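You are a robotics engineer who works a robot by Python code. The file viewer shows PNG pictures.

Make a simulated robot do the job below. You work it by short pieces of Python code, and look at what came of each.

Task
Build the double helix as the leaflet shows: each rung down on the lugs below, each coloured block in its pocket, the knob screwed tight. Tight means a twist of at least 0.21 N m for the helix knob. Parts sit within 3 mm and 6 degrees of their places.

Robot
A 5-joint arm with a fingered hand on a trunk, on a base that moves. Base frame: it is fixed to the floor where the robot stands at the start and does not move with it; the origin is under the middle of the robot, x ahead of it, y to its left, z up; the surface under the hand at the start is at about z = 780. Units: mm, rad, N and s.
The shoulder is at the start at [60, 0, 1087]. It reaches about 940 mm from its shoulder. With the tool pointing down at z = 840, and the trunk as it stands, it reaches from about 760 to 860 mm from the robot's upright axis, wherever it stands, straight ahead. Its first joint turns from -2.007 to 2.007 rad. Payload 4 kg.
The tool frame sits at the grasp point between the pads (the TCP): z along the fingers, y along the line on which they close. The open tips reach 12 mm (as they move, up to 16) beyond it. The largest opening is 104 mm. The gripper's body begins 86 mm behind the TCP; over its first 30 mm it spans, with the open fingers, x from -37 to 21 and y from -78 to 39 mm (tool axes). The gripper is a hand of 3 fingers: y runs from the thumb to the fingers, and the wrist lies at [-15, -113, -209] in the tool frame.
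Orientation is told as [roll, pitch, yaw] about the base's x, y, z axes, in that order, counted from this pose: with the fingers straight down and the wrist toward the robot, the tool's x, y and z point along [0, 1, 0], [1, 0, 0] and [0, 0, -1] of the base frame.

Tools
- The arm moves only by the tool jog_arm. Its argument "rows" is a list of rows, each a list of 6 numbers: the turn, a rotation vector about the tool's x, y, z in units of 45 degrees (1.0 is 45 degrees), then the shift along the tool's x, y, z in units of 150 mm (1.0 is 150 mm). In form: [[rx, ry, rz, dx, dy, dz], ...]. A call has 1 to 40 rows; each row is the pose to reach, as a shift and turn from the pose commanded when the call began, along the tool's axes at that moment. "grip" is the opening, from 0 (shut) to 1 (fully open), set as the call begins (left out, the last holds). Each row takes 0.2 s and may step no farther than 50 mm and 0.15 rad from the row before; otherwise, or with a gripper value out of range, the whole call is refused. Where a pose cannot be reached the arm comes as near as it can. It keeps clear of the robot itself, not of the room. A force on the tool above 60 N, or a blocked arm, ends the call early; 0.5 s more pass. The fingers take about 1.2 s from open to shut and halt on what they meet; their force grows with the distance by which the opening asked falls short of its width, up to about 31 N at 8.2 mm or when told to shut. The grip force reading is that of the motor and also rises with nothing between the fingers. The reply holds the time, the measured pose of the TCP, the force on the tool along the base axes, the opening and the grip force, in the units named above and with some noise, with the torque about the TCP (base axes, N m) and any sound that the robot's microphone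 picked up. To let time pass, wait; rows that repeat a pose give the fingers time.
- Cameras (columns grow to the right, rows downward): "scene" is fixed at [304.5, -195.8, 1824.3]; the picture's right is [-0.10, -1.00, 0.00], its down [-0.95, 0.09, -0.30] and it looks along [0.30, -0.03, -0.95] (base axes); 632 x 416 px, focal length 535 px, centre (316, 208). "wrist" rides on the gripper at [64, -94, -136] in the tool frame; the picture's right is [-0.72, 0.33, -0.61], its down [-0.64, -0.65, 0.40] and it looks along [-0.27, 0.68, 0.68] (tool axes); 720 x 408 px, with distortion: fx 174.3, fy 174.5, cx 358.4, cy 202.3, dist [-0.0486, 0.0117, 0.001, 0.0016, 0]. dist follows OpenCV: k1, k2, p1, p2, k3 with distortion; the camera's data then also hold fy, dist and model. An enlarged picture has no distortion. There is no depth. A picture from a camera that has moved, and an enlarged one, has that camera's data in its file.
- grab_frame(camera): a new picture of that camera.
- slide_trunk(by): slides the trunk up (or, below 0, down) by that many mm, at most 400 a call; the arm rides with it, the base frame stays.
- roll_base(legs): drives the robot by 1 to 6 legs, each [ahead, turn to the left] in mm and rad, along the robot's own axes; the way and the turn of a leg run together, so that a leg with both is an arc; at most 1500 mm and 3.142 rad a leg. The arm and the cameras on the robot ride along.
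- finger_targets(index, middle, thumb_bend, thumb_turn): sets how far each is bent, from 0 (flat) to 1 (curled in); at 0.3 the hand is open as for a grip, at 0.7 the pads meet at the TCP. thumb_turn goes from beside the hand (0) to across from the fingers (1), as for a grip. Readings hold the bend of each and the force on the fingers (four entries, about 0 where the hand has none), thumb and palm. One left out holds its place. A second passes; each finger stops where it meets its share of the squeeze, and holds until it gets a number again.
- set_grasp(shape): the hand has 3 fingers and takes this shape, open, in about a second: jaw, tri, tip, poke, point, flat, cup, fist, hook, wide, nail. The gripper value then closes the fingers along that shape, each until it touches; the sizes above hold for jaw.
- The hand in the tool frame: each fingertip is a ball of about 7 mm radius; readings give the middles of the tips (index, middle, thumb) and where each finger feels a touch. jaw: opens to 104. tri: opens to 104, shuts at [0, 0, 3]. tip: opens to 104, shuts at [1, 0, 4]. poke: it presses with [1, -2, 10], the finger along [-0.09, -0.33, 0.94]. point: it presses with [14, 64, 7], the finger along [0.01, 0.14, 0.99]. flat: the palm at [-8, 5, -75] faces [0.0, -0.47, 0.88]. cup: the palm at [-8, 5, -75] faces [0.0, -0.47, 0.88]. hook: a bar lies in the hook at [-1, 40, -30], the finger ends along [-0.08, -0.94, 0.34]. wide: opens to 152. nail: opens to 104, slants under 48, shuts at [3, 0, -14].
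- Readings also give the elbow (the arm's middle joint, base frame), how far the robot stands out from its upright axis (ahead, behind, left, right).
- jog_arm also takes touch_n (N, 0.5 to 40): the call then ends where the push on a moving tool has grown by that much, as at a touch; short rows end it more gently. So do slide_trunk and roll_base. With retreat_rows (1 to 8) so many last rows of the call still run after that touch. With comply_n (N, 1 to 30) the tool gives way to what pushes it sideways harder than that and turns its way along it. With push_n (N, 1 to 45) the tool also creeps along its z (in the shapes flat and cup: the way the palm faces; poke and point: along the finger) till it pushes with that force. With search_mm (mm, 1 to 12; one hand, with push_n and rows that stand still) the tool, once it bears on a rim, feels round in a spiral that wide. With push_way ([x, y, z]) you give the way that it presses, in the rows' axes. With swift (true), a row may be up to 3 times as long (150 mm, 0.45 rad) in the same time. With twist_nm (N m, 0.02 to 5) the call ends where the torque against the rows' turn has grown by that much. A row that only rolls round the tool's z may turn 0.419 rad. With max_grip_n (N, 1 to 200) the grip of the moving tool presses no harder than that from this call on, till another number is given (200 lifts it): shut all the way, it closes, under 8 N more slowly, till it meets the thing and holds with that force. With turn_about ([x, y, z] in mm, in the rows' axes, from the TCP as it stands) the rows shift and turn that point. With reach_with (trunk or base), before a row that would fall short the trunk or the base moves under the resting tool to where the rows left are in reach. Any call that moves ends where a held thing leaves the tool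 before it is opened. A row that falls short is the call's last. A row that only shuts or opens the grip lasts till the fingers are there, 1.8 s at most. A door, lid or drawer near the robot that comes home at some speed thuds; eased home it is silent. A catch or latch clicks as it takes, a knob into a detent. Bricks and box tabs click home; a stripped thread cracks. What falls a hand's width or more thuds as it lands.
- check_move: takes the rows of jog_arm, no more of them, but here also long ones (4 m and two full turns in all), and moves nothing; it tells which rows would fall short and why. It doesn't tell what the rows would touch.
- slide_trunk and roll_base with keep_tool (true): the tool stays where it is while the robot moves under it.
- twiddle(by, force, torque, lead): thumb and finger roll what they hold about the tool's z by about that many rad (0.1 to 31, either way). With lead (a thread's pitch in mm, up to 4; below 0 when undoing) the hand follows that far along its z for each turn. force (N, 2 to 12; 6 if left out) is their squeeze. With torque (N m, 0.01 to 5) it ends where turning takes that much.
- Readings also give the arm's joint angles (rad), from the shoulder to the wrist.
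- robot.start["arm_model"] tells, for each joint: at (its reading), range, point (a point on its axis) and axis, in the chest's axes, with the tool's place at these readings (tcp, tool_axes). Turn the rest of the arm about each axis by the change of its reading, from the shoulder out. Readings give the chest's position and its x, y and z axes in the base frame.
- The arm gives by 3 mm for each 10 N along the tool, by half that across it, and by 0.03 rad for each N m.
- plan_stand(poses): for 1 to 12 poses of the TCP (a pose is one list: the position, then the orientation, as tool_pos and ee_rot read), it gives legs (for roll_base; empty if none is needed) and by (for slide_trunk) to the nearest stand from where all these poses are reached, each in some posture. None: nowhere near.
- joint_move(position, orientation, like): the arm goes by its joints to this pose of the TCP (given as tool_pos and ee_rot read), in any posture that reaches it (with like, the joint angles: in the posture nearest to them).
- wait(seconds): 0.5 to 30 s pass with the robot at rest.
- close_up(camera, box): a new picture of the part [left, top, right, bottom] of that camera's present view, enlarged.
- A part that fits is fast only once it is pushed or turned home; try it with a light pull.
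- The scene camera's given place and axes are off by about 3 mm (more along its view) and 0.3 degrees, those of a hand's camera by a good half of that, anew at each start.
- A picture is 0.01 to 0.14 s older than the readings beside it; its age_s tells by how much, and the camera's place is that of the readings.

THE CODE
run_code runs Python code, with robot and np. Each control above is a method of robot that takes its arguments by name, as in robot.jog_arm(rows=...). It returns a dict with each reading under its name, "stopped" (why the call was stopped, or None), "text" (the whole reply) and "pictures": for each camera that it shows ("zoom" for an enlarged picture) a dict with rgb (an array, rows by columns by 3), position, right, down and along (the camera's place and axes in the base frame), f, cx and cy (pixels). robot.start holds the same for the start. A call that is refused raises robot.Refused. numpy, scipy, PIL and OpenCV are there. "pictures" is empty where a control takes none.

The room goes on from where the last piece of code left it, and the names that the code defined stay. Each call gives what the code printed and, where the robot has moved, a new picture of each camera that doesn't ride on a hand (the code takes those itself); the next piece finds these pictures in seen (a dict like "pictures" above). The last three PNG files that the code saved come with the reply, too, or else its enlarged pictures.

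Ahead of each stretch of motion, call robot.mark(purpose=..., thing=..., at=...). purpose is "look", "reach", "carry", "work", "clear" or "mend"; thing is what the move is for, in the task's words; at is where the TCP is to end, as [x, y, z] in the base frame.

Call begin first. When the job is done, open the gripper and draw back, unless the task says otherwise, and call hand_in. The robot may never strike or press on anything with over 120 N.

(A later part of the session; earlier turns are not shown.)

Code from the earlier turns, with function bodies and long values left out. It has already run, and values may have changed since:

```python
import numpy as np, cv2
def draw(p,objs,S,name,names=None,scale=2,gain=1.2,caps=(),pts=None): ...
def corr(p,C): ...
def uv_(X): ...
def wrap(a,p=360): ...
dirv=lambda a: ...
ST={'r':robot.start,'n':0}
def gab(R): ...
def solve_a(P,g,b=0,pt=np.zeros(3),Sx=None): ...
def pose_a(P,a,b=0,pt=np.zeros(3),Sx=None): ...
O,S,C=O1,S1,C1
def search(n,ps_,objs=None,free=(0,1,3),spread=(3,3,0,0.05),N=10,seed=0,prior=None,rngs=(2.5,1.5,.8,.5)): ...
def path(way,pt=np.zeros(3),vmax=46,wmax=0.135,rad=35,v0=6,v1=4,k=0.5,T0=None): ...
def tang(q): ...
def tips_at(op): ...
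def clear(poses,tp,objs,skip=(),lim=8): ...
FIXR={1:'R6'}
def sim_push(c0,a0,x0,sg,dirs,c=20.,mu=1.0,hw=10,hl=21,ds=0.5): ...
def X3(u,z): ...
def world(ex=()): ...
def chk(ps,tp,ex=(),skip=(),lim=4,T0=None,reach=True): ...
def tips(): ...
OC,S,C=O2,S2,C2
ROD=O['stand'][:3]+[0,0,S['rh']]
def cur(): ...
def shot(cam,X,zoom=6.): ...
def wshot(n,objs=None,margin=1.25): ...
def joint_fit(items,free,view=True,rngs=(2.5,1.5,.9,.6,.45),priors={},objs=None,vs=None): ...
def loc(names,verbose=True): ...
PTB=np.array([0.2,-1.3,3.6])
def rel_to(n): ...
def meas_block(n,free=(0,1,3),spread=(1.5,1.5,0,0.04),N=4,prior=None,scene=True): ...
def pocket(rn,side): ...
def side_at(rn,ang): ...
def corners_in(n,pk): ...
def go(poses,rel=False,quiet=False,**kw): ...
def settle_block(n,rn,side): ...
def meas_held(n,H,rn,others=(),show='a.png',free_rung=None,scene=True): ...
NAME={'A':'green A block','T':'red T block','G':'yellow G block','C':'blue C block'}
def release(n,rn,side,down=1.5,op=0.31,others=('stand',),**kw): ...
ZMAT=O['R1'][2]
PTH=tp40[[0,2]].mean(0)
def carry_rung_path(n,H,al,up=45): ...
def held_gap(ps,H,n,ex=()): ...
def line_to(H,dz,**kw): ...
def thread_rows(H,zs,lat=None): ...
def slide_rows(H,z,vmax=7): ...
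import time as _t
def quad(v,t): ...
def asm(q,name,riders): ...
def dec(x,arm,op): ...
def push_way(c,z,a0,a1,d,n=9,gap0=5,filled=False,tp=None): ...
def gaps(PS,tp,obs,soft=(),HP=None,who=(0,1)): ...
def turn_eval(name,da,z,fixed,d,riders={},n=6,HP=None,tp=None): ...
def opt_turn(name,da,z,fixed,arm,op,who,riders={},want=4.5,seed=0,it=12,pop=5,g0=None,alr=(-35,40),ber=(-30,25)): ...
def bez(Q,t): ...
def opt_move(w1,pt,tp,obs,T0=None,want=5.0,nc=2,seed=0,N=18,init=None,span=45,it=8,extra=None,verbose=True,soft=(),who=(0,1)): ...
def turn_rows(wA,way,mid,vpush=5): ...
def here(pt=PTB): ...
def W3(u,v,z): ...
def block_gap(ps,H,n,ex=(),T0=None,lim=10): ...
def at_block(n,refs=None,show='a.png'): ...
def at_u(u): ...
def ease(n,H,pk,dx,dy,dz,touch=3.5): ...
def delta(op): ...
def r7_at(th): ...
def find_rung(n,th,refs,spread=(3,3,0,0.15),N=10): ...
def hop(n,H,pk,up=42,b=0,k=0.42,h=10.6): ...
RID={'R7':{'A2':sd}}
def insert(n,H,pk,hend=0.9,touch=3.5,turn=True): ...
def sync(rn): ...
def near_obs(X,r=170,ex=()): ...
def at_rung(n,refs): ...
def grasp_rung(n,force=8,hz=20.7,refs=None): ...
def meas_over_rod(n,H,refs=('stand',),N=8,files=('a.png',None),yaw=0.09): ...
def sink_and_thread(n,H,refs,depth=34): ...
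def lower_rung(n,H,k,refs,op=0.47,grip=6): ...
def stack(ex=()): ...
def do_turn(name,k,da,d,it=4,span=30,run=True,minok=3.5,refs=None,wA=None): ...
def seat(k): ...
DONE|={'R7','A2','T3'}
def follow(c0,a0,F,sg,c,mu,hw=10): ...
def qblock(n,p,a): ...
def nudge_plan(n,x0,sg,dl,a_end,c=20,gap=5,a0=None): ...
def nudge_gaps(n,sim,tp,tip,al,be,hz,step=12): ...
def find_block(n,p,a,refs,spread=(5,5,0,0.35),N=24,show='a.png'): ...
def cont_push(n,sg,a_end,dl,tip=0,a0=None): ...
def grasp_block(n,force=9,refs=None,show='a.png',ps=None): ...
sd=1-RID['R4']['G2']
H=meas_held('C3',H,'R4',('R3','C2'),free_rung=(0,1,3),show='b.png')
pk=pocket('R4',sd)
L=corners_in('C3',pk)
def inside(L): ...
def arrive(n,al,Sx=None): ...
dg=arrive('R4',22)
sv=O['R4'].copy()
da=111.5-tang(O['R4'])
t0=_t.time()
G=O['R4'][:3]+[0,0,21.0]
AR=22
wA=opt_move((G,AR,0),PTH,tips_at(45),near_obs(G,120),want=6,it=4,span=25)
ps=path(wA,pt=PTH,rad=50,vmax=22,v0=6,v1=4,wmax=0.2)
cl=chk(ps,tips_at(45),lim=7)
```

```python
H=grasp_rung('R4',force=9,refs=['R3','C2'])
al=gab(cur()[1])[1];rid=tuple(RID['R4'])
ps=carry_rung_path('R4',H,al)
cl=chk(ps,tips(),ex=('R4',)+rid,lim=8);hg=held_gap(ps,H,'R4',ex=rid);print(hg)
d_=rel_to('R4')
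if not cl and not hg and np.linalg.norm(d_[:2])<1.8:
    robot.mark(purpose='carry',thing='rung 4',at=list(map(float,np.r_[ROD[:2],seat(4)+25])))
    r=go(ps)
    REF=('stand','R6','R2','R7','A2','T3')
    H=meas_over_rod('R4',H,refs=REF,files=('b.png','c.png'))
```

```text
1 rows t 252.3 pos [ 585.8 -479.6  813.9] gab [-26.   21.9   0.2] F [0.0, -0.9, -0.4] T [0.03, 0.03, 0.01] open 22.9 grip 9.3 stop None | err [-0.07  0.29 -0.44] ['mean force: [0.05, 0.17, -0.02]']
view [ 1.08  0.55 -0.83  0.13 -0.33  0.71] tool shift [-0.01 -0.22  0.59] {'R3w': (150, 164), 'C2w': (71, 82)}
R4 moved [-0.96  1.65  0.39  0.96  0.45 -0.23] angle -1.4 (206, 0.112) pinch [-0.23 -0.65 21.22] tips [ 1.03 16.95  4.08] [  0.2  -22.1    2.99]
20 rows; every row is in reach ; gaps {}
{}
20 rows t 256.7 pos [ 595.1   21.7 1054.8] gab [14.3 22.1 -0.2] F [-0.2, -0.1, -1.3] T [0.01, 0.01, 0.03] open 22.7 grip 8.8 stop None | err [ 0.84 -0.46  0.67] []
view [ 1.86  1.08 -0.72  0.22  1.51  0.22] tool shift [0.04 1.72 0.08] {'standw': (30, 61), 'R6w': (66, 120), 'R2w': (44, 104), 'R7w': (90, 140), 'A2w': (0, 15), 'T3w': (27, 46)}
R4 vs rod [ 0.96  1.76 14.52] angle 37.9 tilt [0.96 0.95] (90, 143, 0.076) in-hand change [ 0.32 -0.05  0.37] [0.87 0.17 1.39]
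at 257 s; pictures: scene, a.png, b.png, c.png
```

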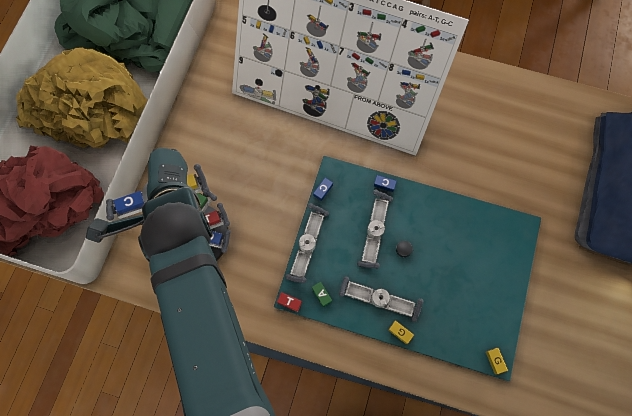

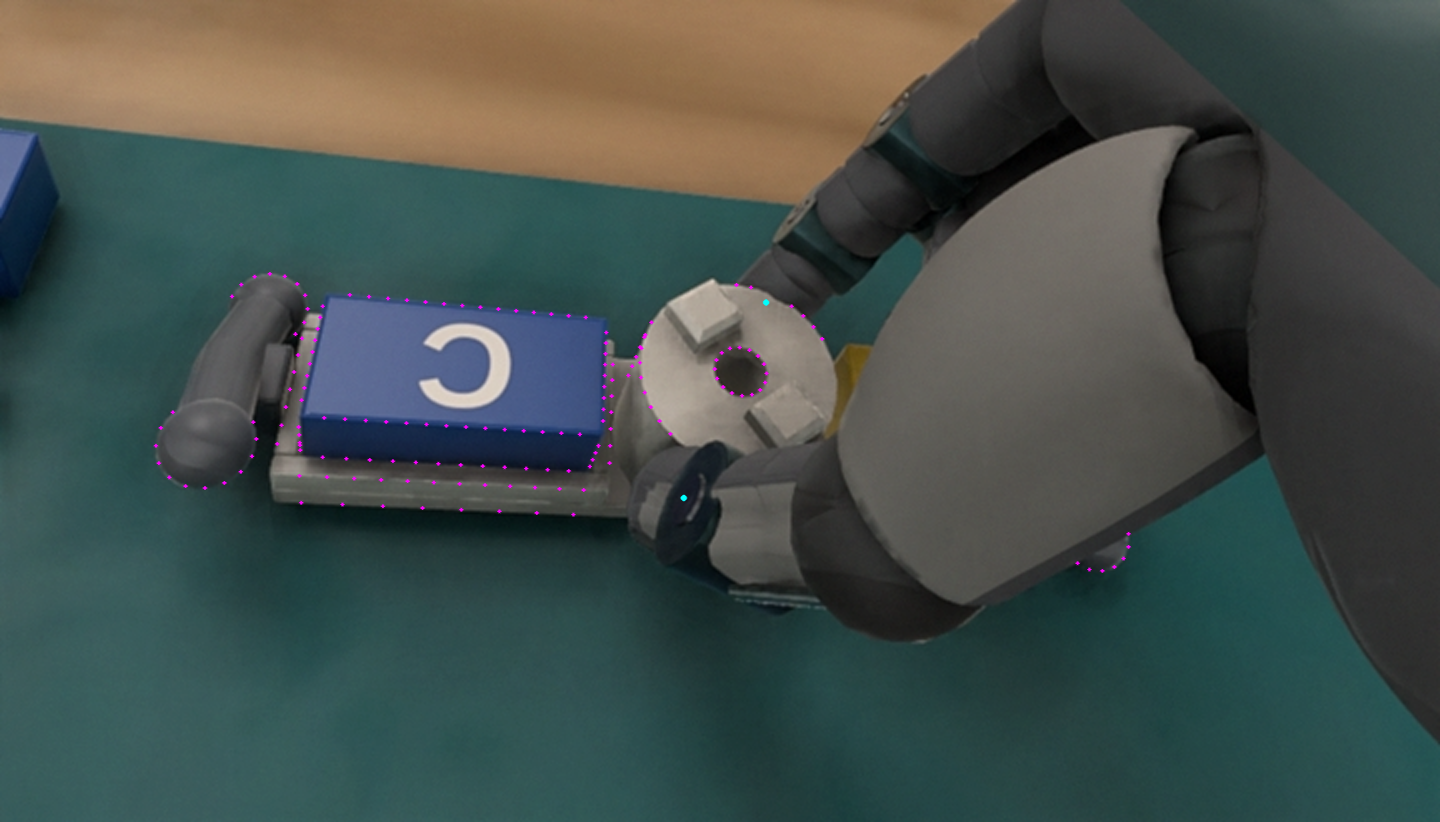

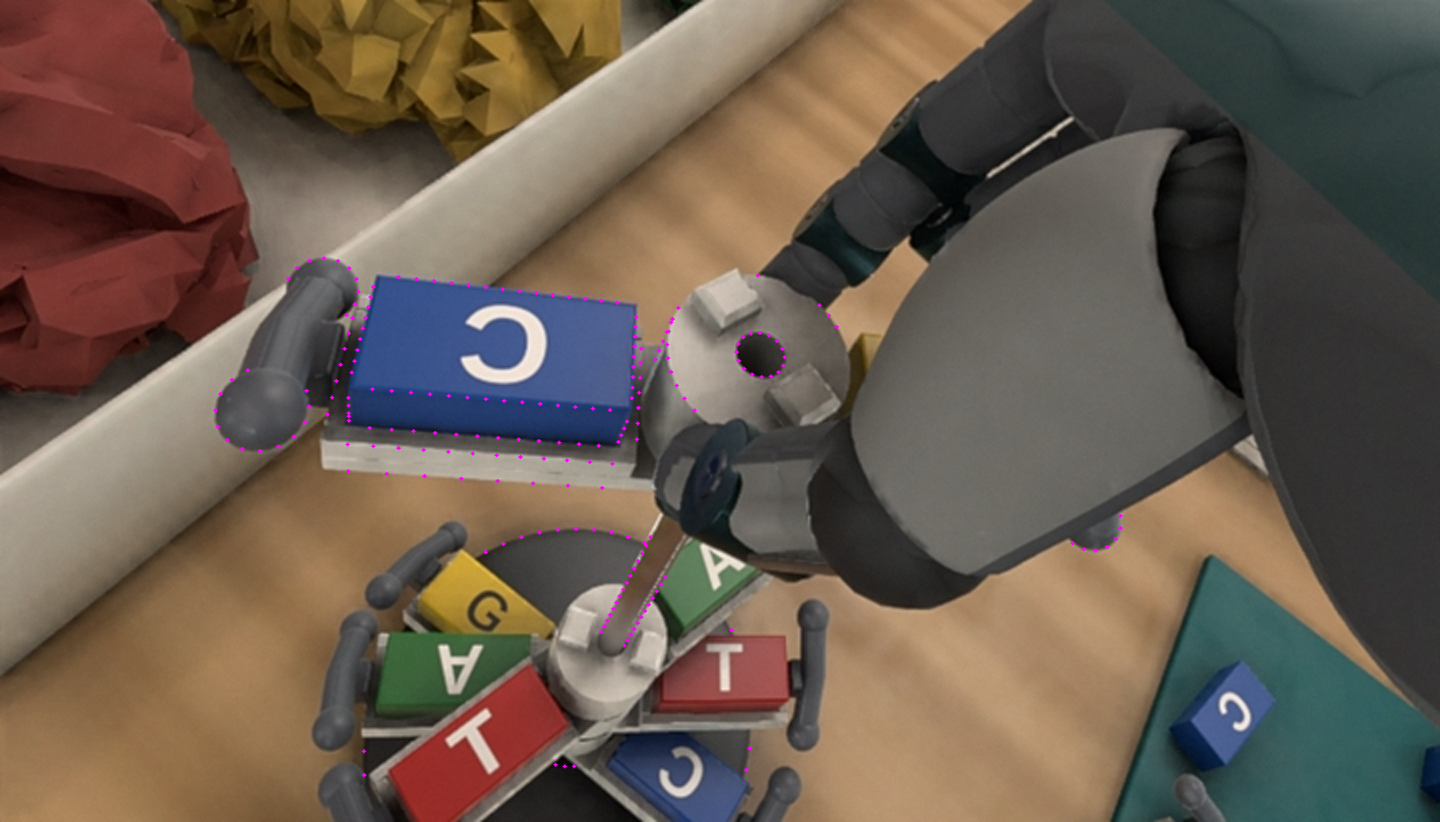

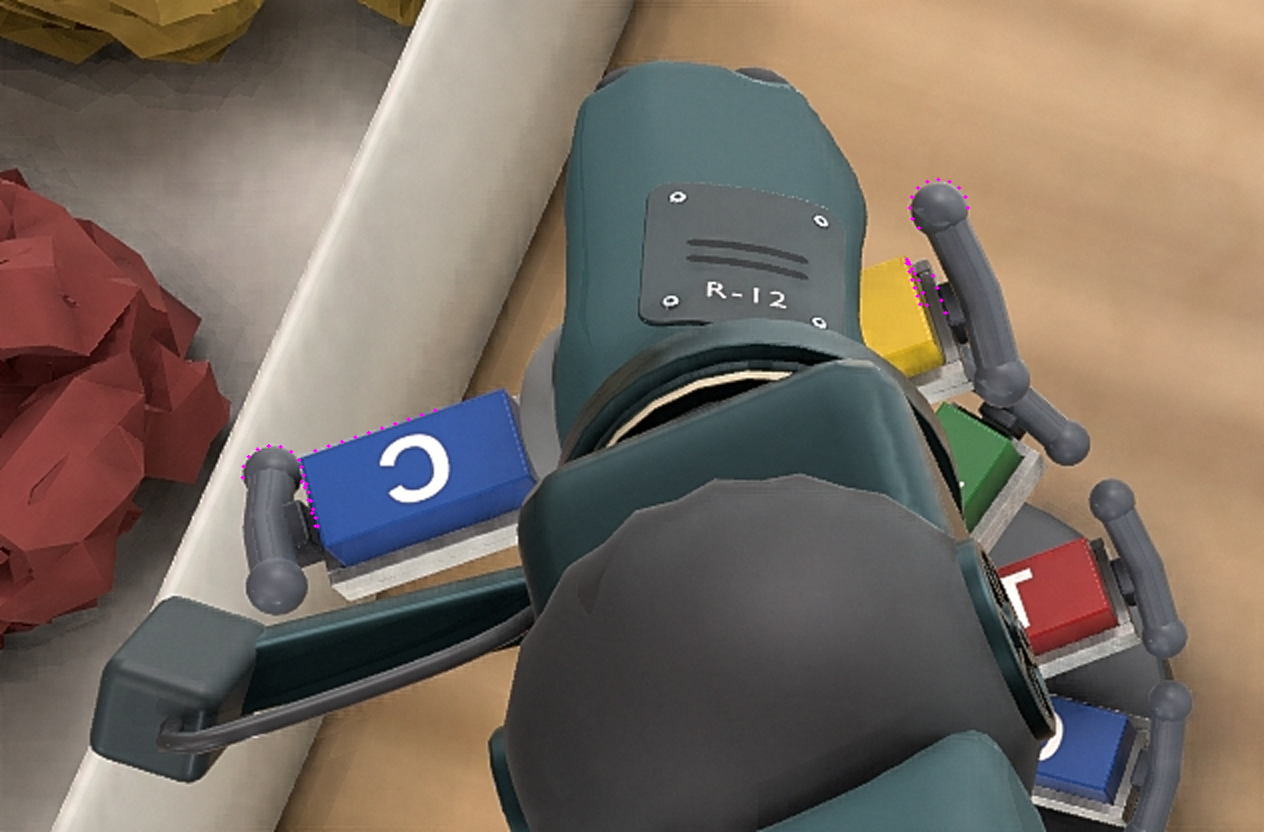

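```python
RID['R6']={'C4':side_at('R6',2),'G1':side_at('R6',182)};RID['R2']={'T1':side_at('R2',38),'A1':side_at('R2',218)}
def refit_stack(rungs,verbose=True):
    it=[(p,[k]) for k in list(rungs)+['stand'] for p in[wshot(k)] if p is not None]+[(shot('scene',O[rungs[len(rungs)//2]][:3],4.5),list(rungs))]
    o,v,st=joint_fit(it,{k:(3,) for k in rungs},rngs=(2,1.2,.7,.45));C['v%d'%ST['n']]=v
    for k in rungs: O[k]=np.array(o[k]);sync(k)
    if verbose: print({k:round(tang(O[k])%180,1) for k in rungs},v.round(1),st)
refit_stack(['R6','R2','R7'])
H=meas_over_rod('R4',H,refs=REF,files=(None,None),yaw=0.02,N=3)
H,ok=sink_and_thread('R4',H,REF)
```

```text
{'R6': np.float64(2.3), 'R2': np.float64(38.7), 'R7': np.float64(75.7)} [ 2.   0.2  0.4 -0.2  1.3  0. ] {'R6w': (68, 121), 'R2w': (45, 97), 'R7w': (86, 140), 'standw': (33, 57)}
view [ 2.19  0.94 -0.18  0.15  1.3  -0.01] tool shift [ 0.01  1.61 -0.14] {'standw': (34, 57), 'R6w': (62, 121), 'R2w': (49, 108), 'R7w': (88, 140), 'A2w': (0, 15), 'T3w': (15, 46)}
R4 vs rod [ 0.89  1.67 14.35] angle 37.9 tilt [0.98 0.96] (92, 144, 0.075) in-hand change [ 0.02 -0.04 -0.05] [ 0.01 -0.01  0.02]
4 rows t 257.8 pos [ 594.    17.9 1043.6] gab [14.1 22.  -0.3] F [-0.4, 0.1, -0.3] T [0.01, -0.01, 0.02] open 22.7 grip 9.1 stop None | err [-0.01 -2.99 -0.9 ] []
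view [ 0.43  1.38 -0.62 -0.1   1.03  0.4 ] tool shift [-0.32  1.04  0.26] {'standw': (25, 58), 'R6w': (65, 121), 'R2w': (46, 95), 'R7w': (84, 135), 'A2w': (1, 13), 'T3w': (19, 46)}
R4 vs rod [-0.28 -1.98  2.33] angle 37.8 tilt [0.92 0.91] (90, 146, 0.083) in-hand change [0.   0.02 0.04] [ 0.01  0.05 -0.01]
14 rows t 261.0 pos [ 594.6   21.5 1006.2] gab [14.1 22.1 -0.2] F [0.1, -0.5, -0.5] T [0.01, 0.04, 0.01] open 22.7 grip 8.5 stop None | err [ 0.35  0.97 -0.32] []
view [-0.24  1.57  0.43 -0.48 -0.34 -0.16] tool shift [-0.7  -0.34 -0.29] {'standw': (28, 57), 'R6w': (56, 94), 'R2w': (47, 81), 'R7w': (80, 124), 'T3w': (34, 46)}
R4 vs rod [ -0.23   0.3  -34.71] angle 37.5 tilt [-0.18  1.01] (82, 149, 0.096) in-hand change [-0.36  0.19 -0.03] [-0.21 -1.18  0.22]
at 261 s; pictures: scene, b.png, a.png
```

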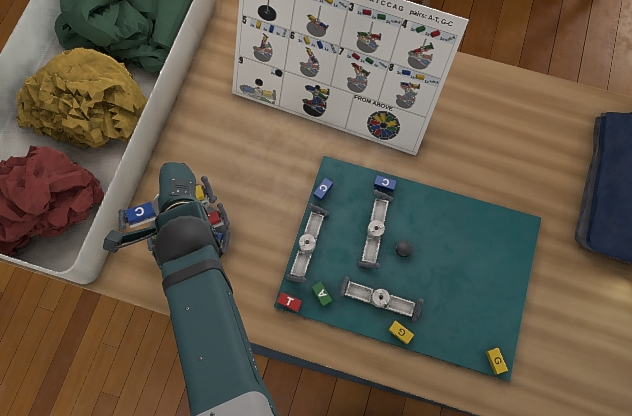

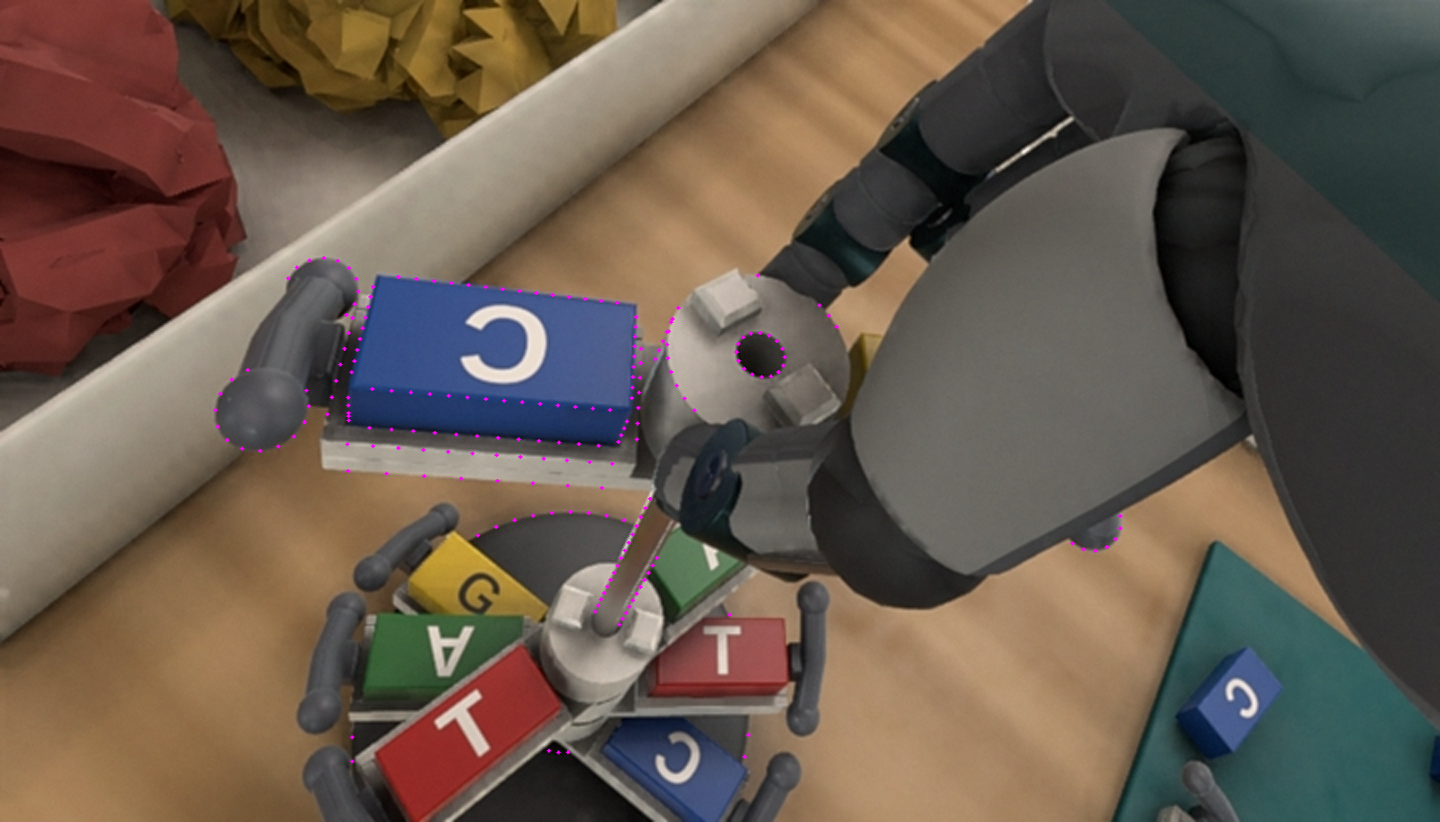

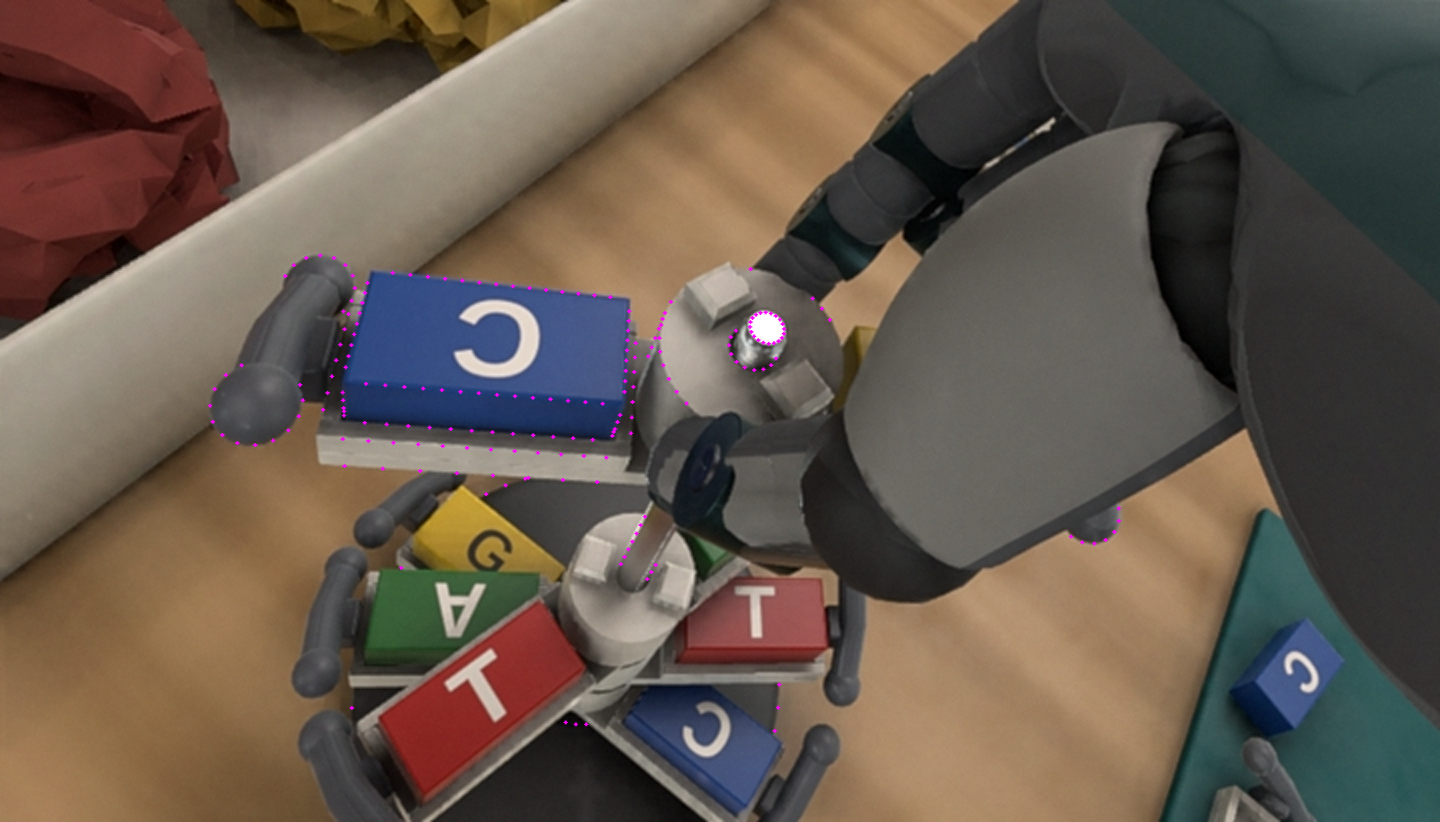

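```python
ok=lower_rung('R4',H,4,('stand','R6','R2','R7','T3'))
if ok:
    da=111.5-tang(O['R4']);print(da)
    for al,be,r_ in((22,0,46),(25,0,46),(22,-5,46),(18,-6,47)):
        d=dict(op=49,arm=0,who=[1],r=(r_,)*3,al=(al,al+1,25),be=(be,be/2,0),hz=7);PS,gp,way,cr=turn_eval('R4',da,O['R4'][2],stack(),d,RID['R4'],n=13,tp=tips())
        print(al,be,r_,min(gp),gp[0])
```

```text
16 rows; every row is in reach ; gaps {}
16 rows t 265.1 pos [594.7  20.1 921.1] gab [14.  22.1 -0.3] F [-0.3, 2.3, 0.5] T [0.02, -0.03, 0.01] open 21.9 grip 6.3 stop None | err [-0.54 -1.14  2.39] []
rung bottom above its seat 7.0
2 rows t 266.6 pos [594.1  19.2 919.2] gab [14.  22.1 -0.3] F [0.5, 0.0, 1.1] T [0.04, -0.01, 0.0] open 47.5 grip 0.1 stop None | err [ 0.88  0.26 -1.44] ['mean force: [0.31, 0.6, 0.28]']
view [-0.23  1.29 -0.8  -0.11  0.1   0.15] tool shift [-0.32 -0.    0.04] {'standw': (20, 39), 'R6w': (35, 55), 'R2w': (11, 20), 'R7w': (40, 82), 'T3w': (23, 37)}
R4 off rod [ 0.14 -0.3 ] above collar 88.69 angle 38.0 (82, 165, 0.12)
above its seat 4.69
73.48023052043851
22 0 46 (3.99, 'md2/R4') (5.18, 'md2/R4')
25 0 46 (6.35, 'th3/G2') (7.45, 'md2/R4')
22 -5 46 (4.4, 'md2/R4') (5.13, 'md2/R4')
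18 -6 47 (3.12, 'md2/R4') (3.12, 'md2/R4')
at 267 s; pictures: scene, a.png, b.png
```

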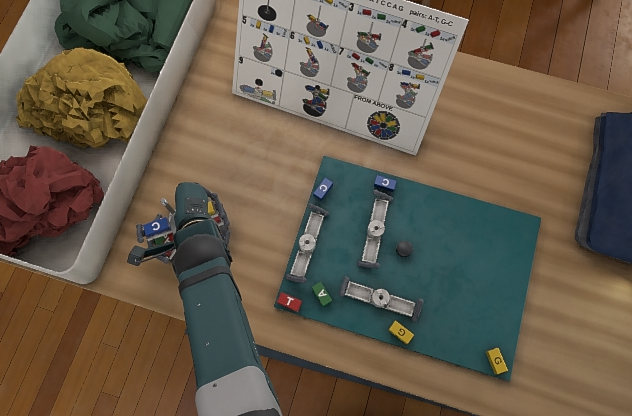

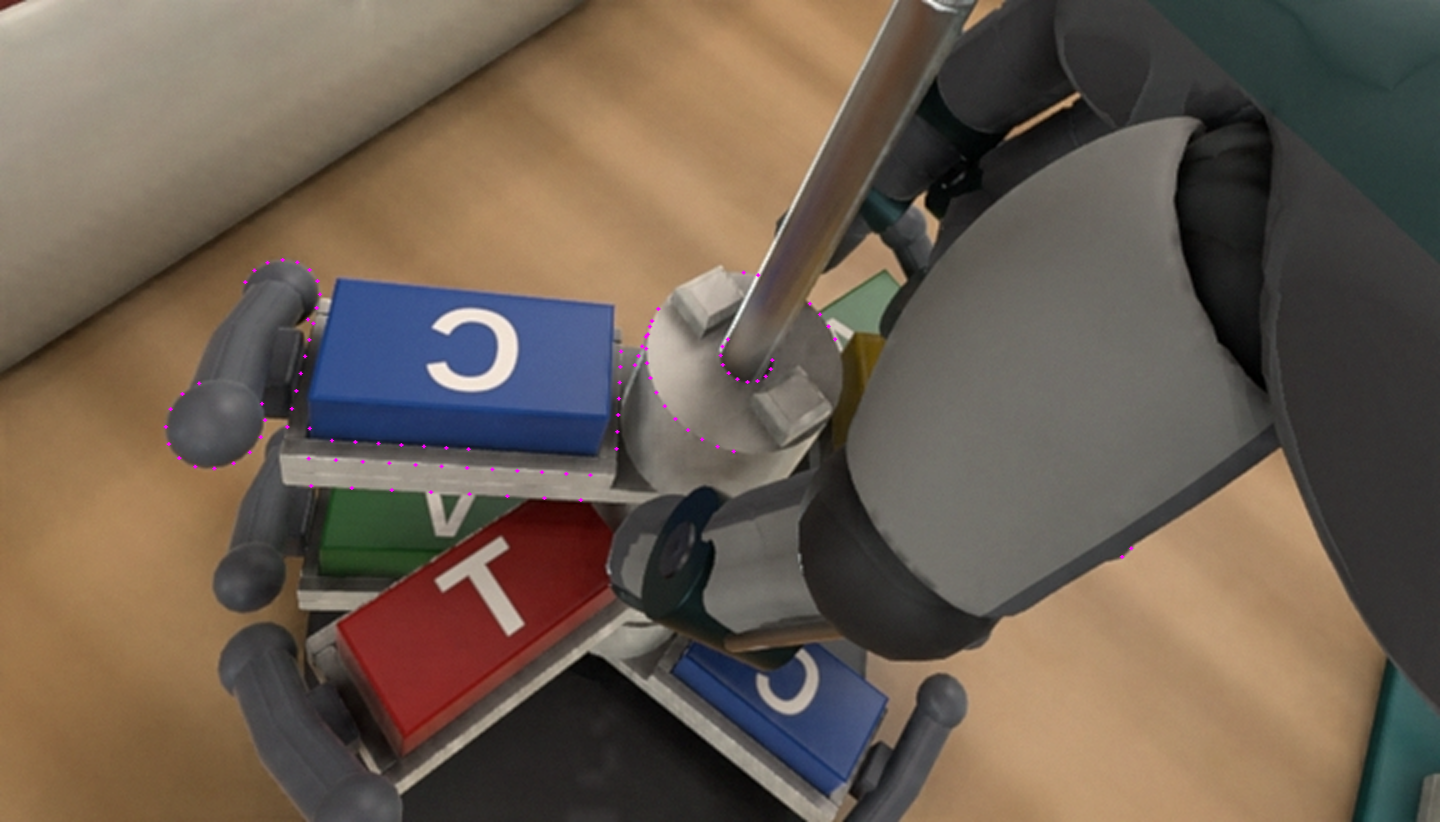

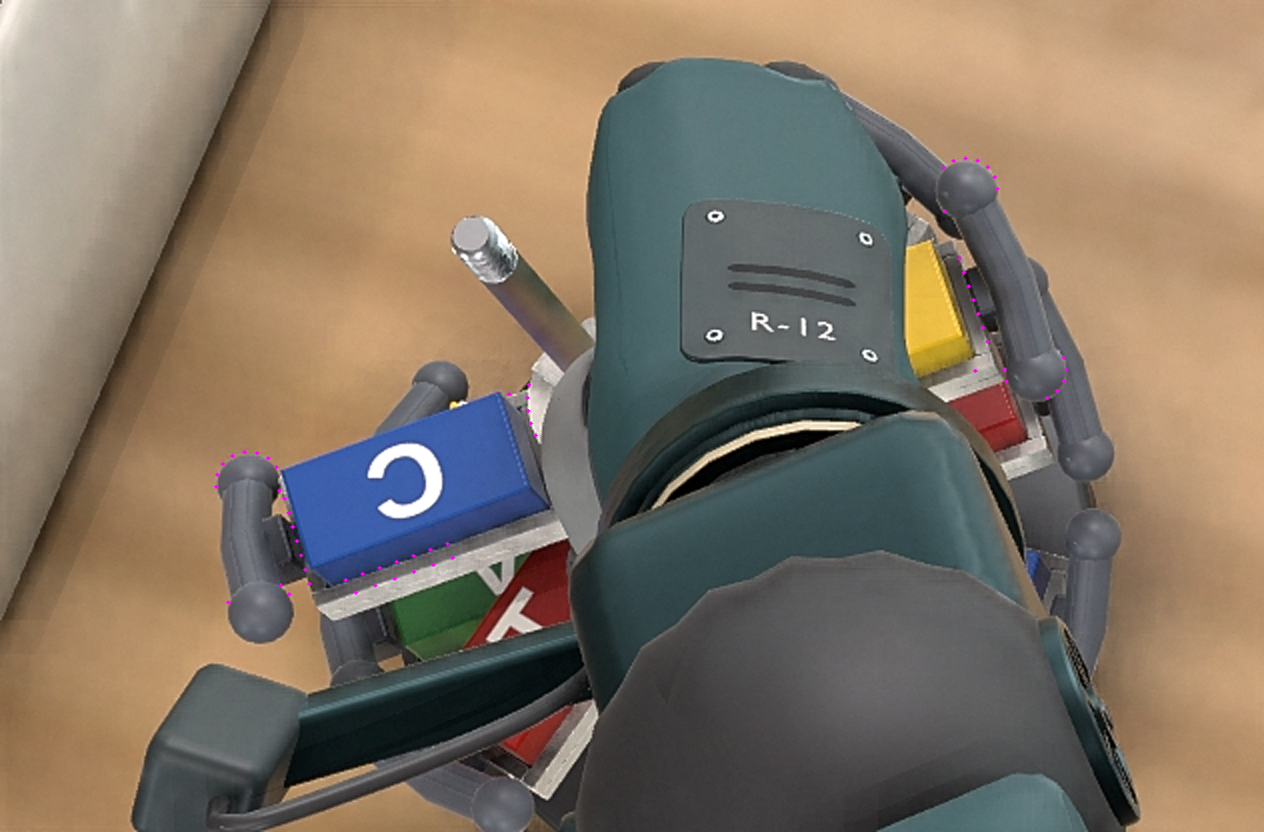

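```python
d=dict(op=49,arm=0,who=[1],r=(46,)*3,al=(25,26,26),be=(0,0,0),hz=7)
wA=do_turn('R4',4,da,d,refs=['stand','R6','R2','R7','T3'],minok=4)
```

```text
push: least gap (6.37, 'md2/R4')
length 71 (straight 63) cost 74 ends 7.73 5.65 min inside (4.94, 'ix3/R4')  ctl [-1.0, 1.0, 9.0, -1.0, 0.0, 9.0, -11.0, 23.0, -5.0, -1.0]
approach 8 (4.21, 'md1/R4') push 17
[4. 4.] 22 22 0 | [11. 10.] 24 22 0 | [19. 17.] 26 21 0 | [27. 25.] 26 21 0 | [35. 32.] 24 21 0 | [42. 37.] 19 22 0 | [47. 39.] 10 24 0 | [48. 40.] 6 25 0 | [41. 55.] 6 25 0 | [31. 69.] 6 26 0 | [16. 79.] 6 26 0 | [-2. 82.] 6 26 0 | 
 ['every row is in reach', 'every row is in reach']
25 rows t 273.2 pos [670.9  -8.6 903.6] gab [ 6.6 26.   0.2] F [-1.0, 0.4, -0.5] T [-0.01, 0.04, 0.03] open 47.5 grip 0.0 stop None | err [ 0.29 -0.12 -0.95] []
view [-0.42  1.31 -4.26  0.03  0.44  0.88] tool shift [-0.27 -0.01  0.77] {'standw': (17, 30), 'R6w': (52, 96), 'R2w': (62, 100), 'R7w': (27, 50), 'T3w': (2, 6)}
R4 off rod [-0.01 -0.35] above collar 84.70 angle 113.7 (66, 101, 0.064)
above its seat 0.70
at 273 s; pictures: scene, a.png, b.png
```

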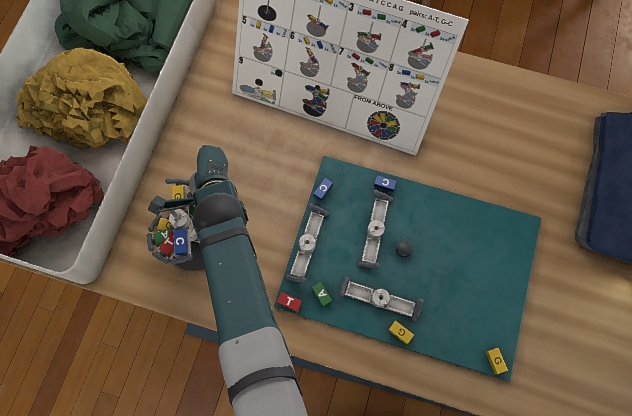

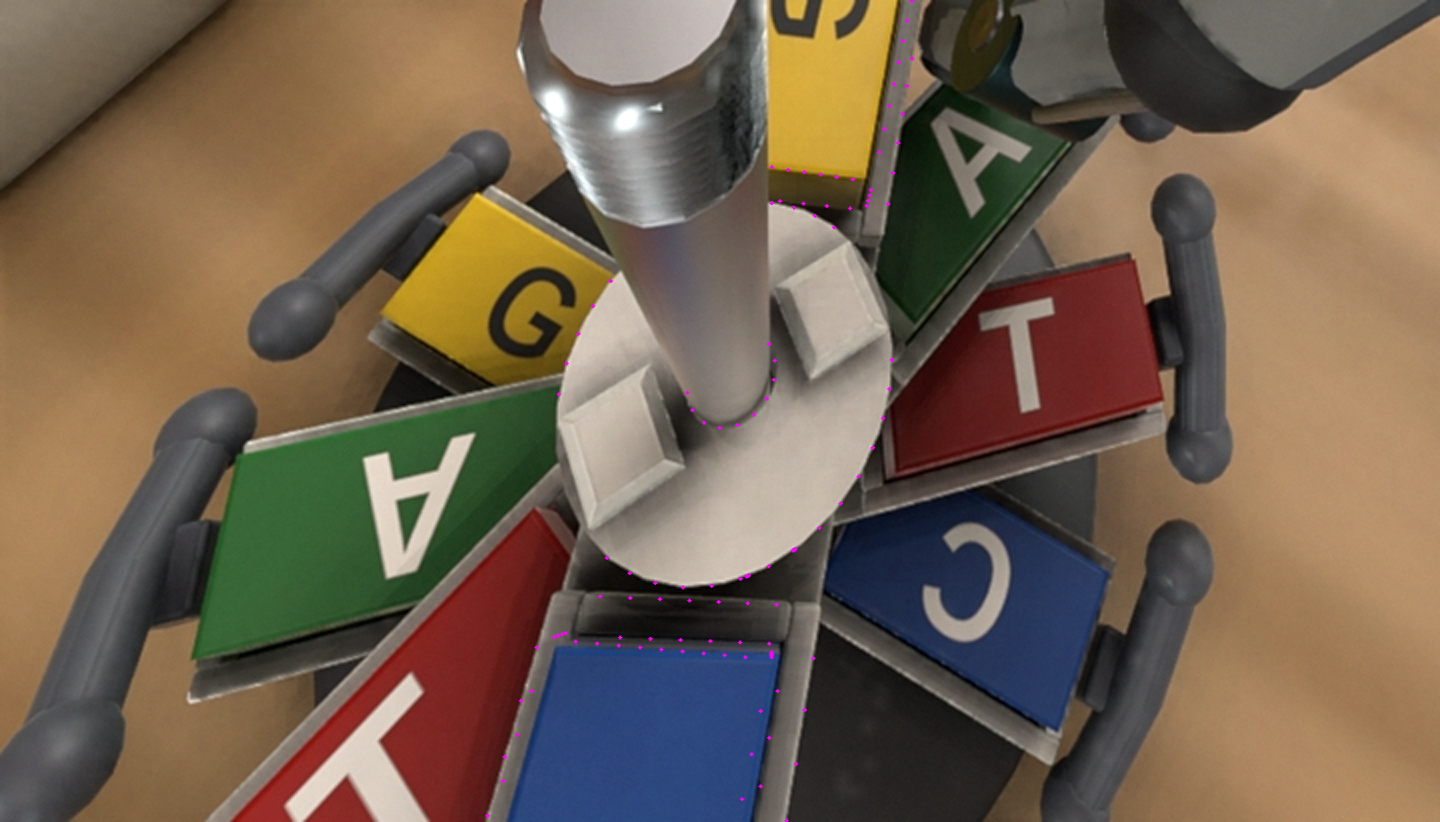

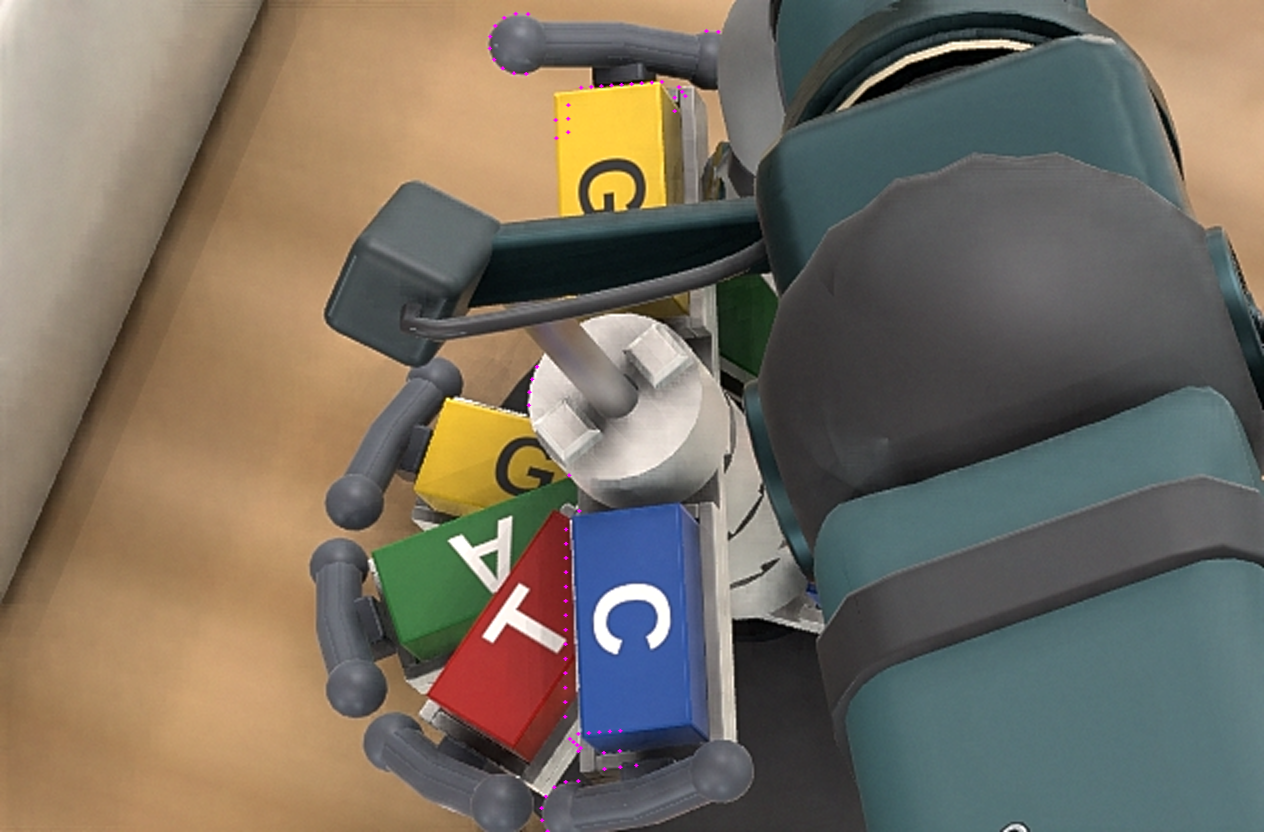

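```python
DONE|={'R4','G2','C3'};FIXR[4]='R4'
print(clear([cur()],tips(),{'stand':O['stand']},lim=25))
CB,MUB=23.5,0.35
def nudge_plan(n,x0,sg,dl,a_end,gap=5,a0=None):
    c0=uv_(O[n][:3]);a0=tang(O[n])%180 if a0 is None else a0;sy=-sg*np.sign(x0)
    sim=sim_push(c0,a0,x0,sg,lambda t,s:None if sg*(a0+t-a_end)>0 else a0+t-sy*90-dl,c=CB,mu=MUB)
    F=np.array([s_[0] for s_ in sim]);st=F[0]+dirv(a0+sy*90)*gap
    return st,F,sim
z=shot('scene',O['C1'][:3],6);O['C1'],e=search('C1',[z],N=3,spread=(1,1,0,.03));print(uv_(O['C1'][:3]),tang(O['C1']),e)
for dl in(-15,-25,-32):
    st,F,sim=nudge_plan('C1',16,-1,dl,23);print(dl,len(F)*.5,st,F[-1],sim[-1][1:])
    q=qblock('C1',sim[-1][1],sim[-1][2]);X=q[:3]+[0,0,12];a_=solve_a(X,sim[-1][2],0,PTB);print('  pick alpha %.1f'%a_,clear([pose_a(X,a_,0,PTB)],tips_at(47),world(('C1',)),lim=9))
st,F,sim=nudge_plan('C1',16,-1,-27,23)
for al in(-2,-8,-14):
    for be in(0,6):
        g_=nudge_gaps('C1',[(st,)+sim[0][1:]]+sim,tips_at(47),0,al,be,10.5,step=8);print(al,be,min(g_))
for sd in(0,1):
    pk=pocket('R5',sd);X=pk[:3]+[0,0,12];a_=solve_a(X,wrap(tang(pk),180),0,PTB);print(sd,uv_(X),a_,clear([pose_a(X,a_,0,PTB)],tips_at(30),world(),lim=7))
```

```text
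{}
[-31.9  327.87] 72.64128484722335 (38, 67, 0.145)
-15 48.0 [-47.94 349.65] [ -2.48 326.68] (array([ -5.32, 307.25]), np.float64(22.7655379209944), np.float64(10.127391384342001))
  pick alpha -2.2 {('th3', 'R1'): (6.2, 0)}
-25 45.5 [-47.94 349.65] [ -1.65 334.92] (array([ -4.68, 315.45]), np.float64(22.568440957643254), np.float64(10.273764667862565))
  pick alpha -2.2 {('th3', 'R1'): (7.7, 0)}
-32 46.0 [-47.94 349.65] [  0.22 340.43] (array([ -9.01, 318.33]), np.float64(22.53898321898384), np.float64(16.993181604818062))
  pick alpha -2.0 {('th3', 'R1'): (5.3, 0)}
-2 0 (-4.26, 'th3/R1')
-2 6 (-0.75, 'th3/R1')
-8 0 (1.51, 'th3/R1')
-8 6 (6.28, 'th3/R1')
-14 0 (7.41, 'th3/R1')
-14 6 (10.68, 'ix2/C1')
0 [177.7  146.99] 5.483489024090255 {('th3', 'R5'): (4.2, 0), ('ix3', 'R5'): (4.8, 0), ('th3', 'G3'): (1.8, 0)}
1 [ 94.78 148.54] 11.859424562822605 {('ix2', 'R3'): (6.1, 0), ('th3', 'R5'): (4.2, 0), ('ix3', 'R5'): (4.8, 0)}
at 273 s; pictures: 1838_zoom.png
```

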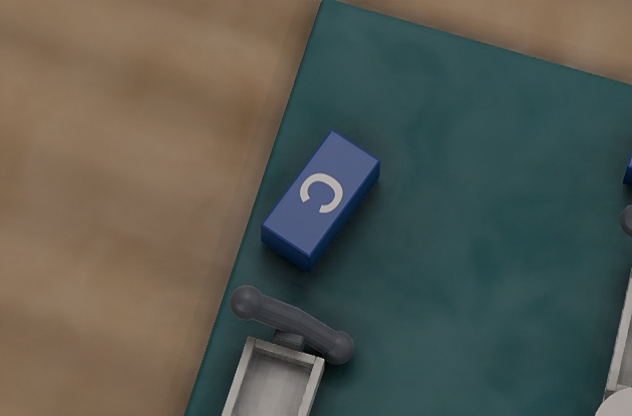

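```python
AL,BE,HZ=-12,4,10.5;tp=tips();st,F,sim=nudge_plan('C1',16,-1,-24,21)
print(min(nudge_gaps('C1',[(st,)+sim[0][1:]]+sim,tp,0,AL,BE,HZ,step=8)))
h=here(tp[0]);S0=X3(st,ZMAT+HZ);g0=gab(cur()[1]);print(h,g0)
A=path([(W3(h[0]+45,h[1]+6,h[2]+14),g0[1]-3,0),(S0+[0,0,62],AL+2,BE),(S0,AL,BE)],pt=tp[0],rad=[40,40],v0=6,v1=3,k=0.42)
cl=chk(A,tp,lim=14)
```

```text
(8.31, 'th3/R1')
[-255.72  274.25  900.07] [ 6.39 25.9   0.25]
15 rows; every row is in reach ; gaps {('th3', 'R4'): (8.1, 0), ('th3', 'A2'): (11.9, 0), ('th3', 'G2'): (11.0, 0), ('ix3', 'C1'): (4.8, 41), ('th3', 'R1'): (8.3, 42), ('md1', 'C1'): (13.5, 42), ('ix2', 'floor'): (12.6, 42)}
at 273 s; pictures: scene
```

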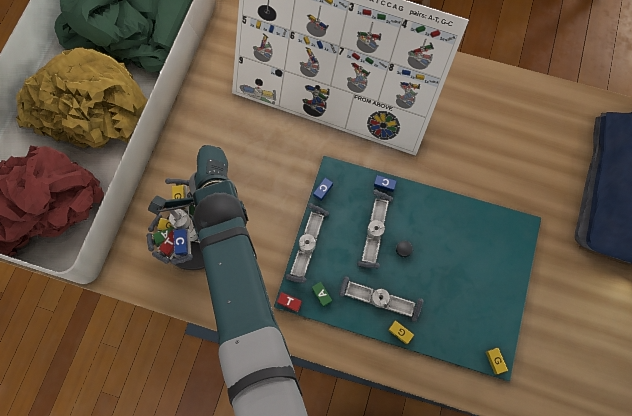

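```python
robot.mark(purpose='reach',thing=NAME['C'],at=list(map(float,A[-1][0])))
r=go(A);loc(['R1','R3','C2']);tp=tips();print('index',here(tp[0])-[0,0,ZMAT],'planned',st)
pp=meas_block('C1');T=cur();draw(corr(pp[0],C),O,S,'a.png',names=['C1'],caps=pp[0]['caps'],pts=T[0]+tips()@T[1].T,gain=1.4)
z=shot('scene',O['R7'][:3]+[0,0,10],4.6)
for k in('R4','R7','R2','R6'):
    q,e=search(k,[z],free=(3,),spread=(0,0,0,.04),N=5);O[k]=q;sync(k);print(k,'%.1f'%(tang(q)%180),e)
draw(corr(z,C),O,S,'b.png',names=['R4'],caps=z['caps'],gain=1.6)
```

```text
15 rows t 276.6 pos [ 658.6 -246.   805.4] gab [ 38.8 -11.7   4.3] F [0.6, 0.1, 0.5] T [0.01, -0.03, 0.0] open 47.5 grip 0.0 stop None | err [-1.29 -0.02 -1.72] []
view [ 0.39  0.67 -1.92  0.19  0.4   1.22] tool shift [-0.02  0.25  1.13] {'R1w': (175, 186), 'R3w': (114, 115), 'C2w': (63, 73)}
index [-47.39 348.44   9.59] planned [-47.94 349.65]
C1 moved [-0.23 -0.29  0.   -0.66] angle 72.0 (47, 64, 0.055)
R4 113.8 (111, 174, 0.102)
R7 76.6 (67, 111, 0.103)
R2 39.5 (43, 96, 0.19)
R6 2.4 (60, 102, 0.133)
at 277 s; pictures: scene, a.png, b.png
```

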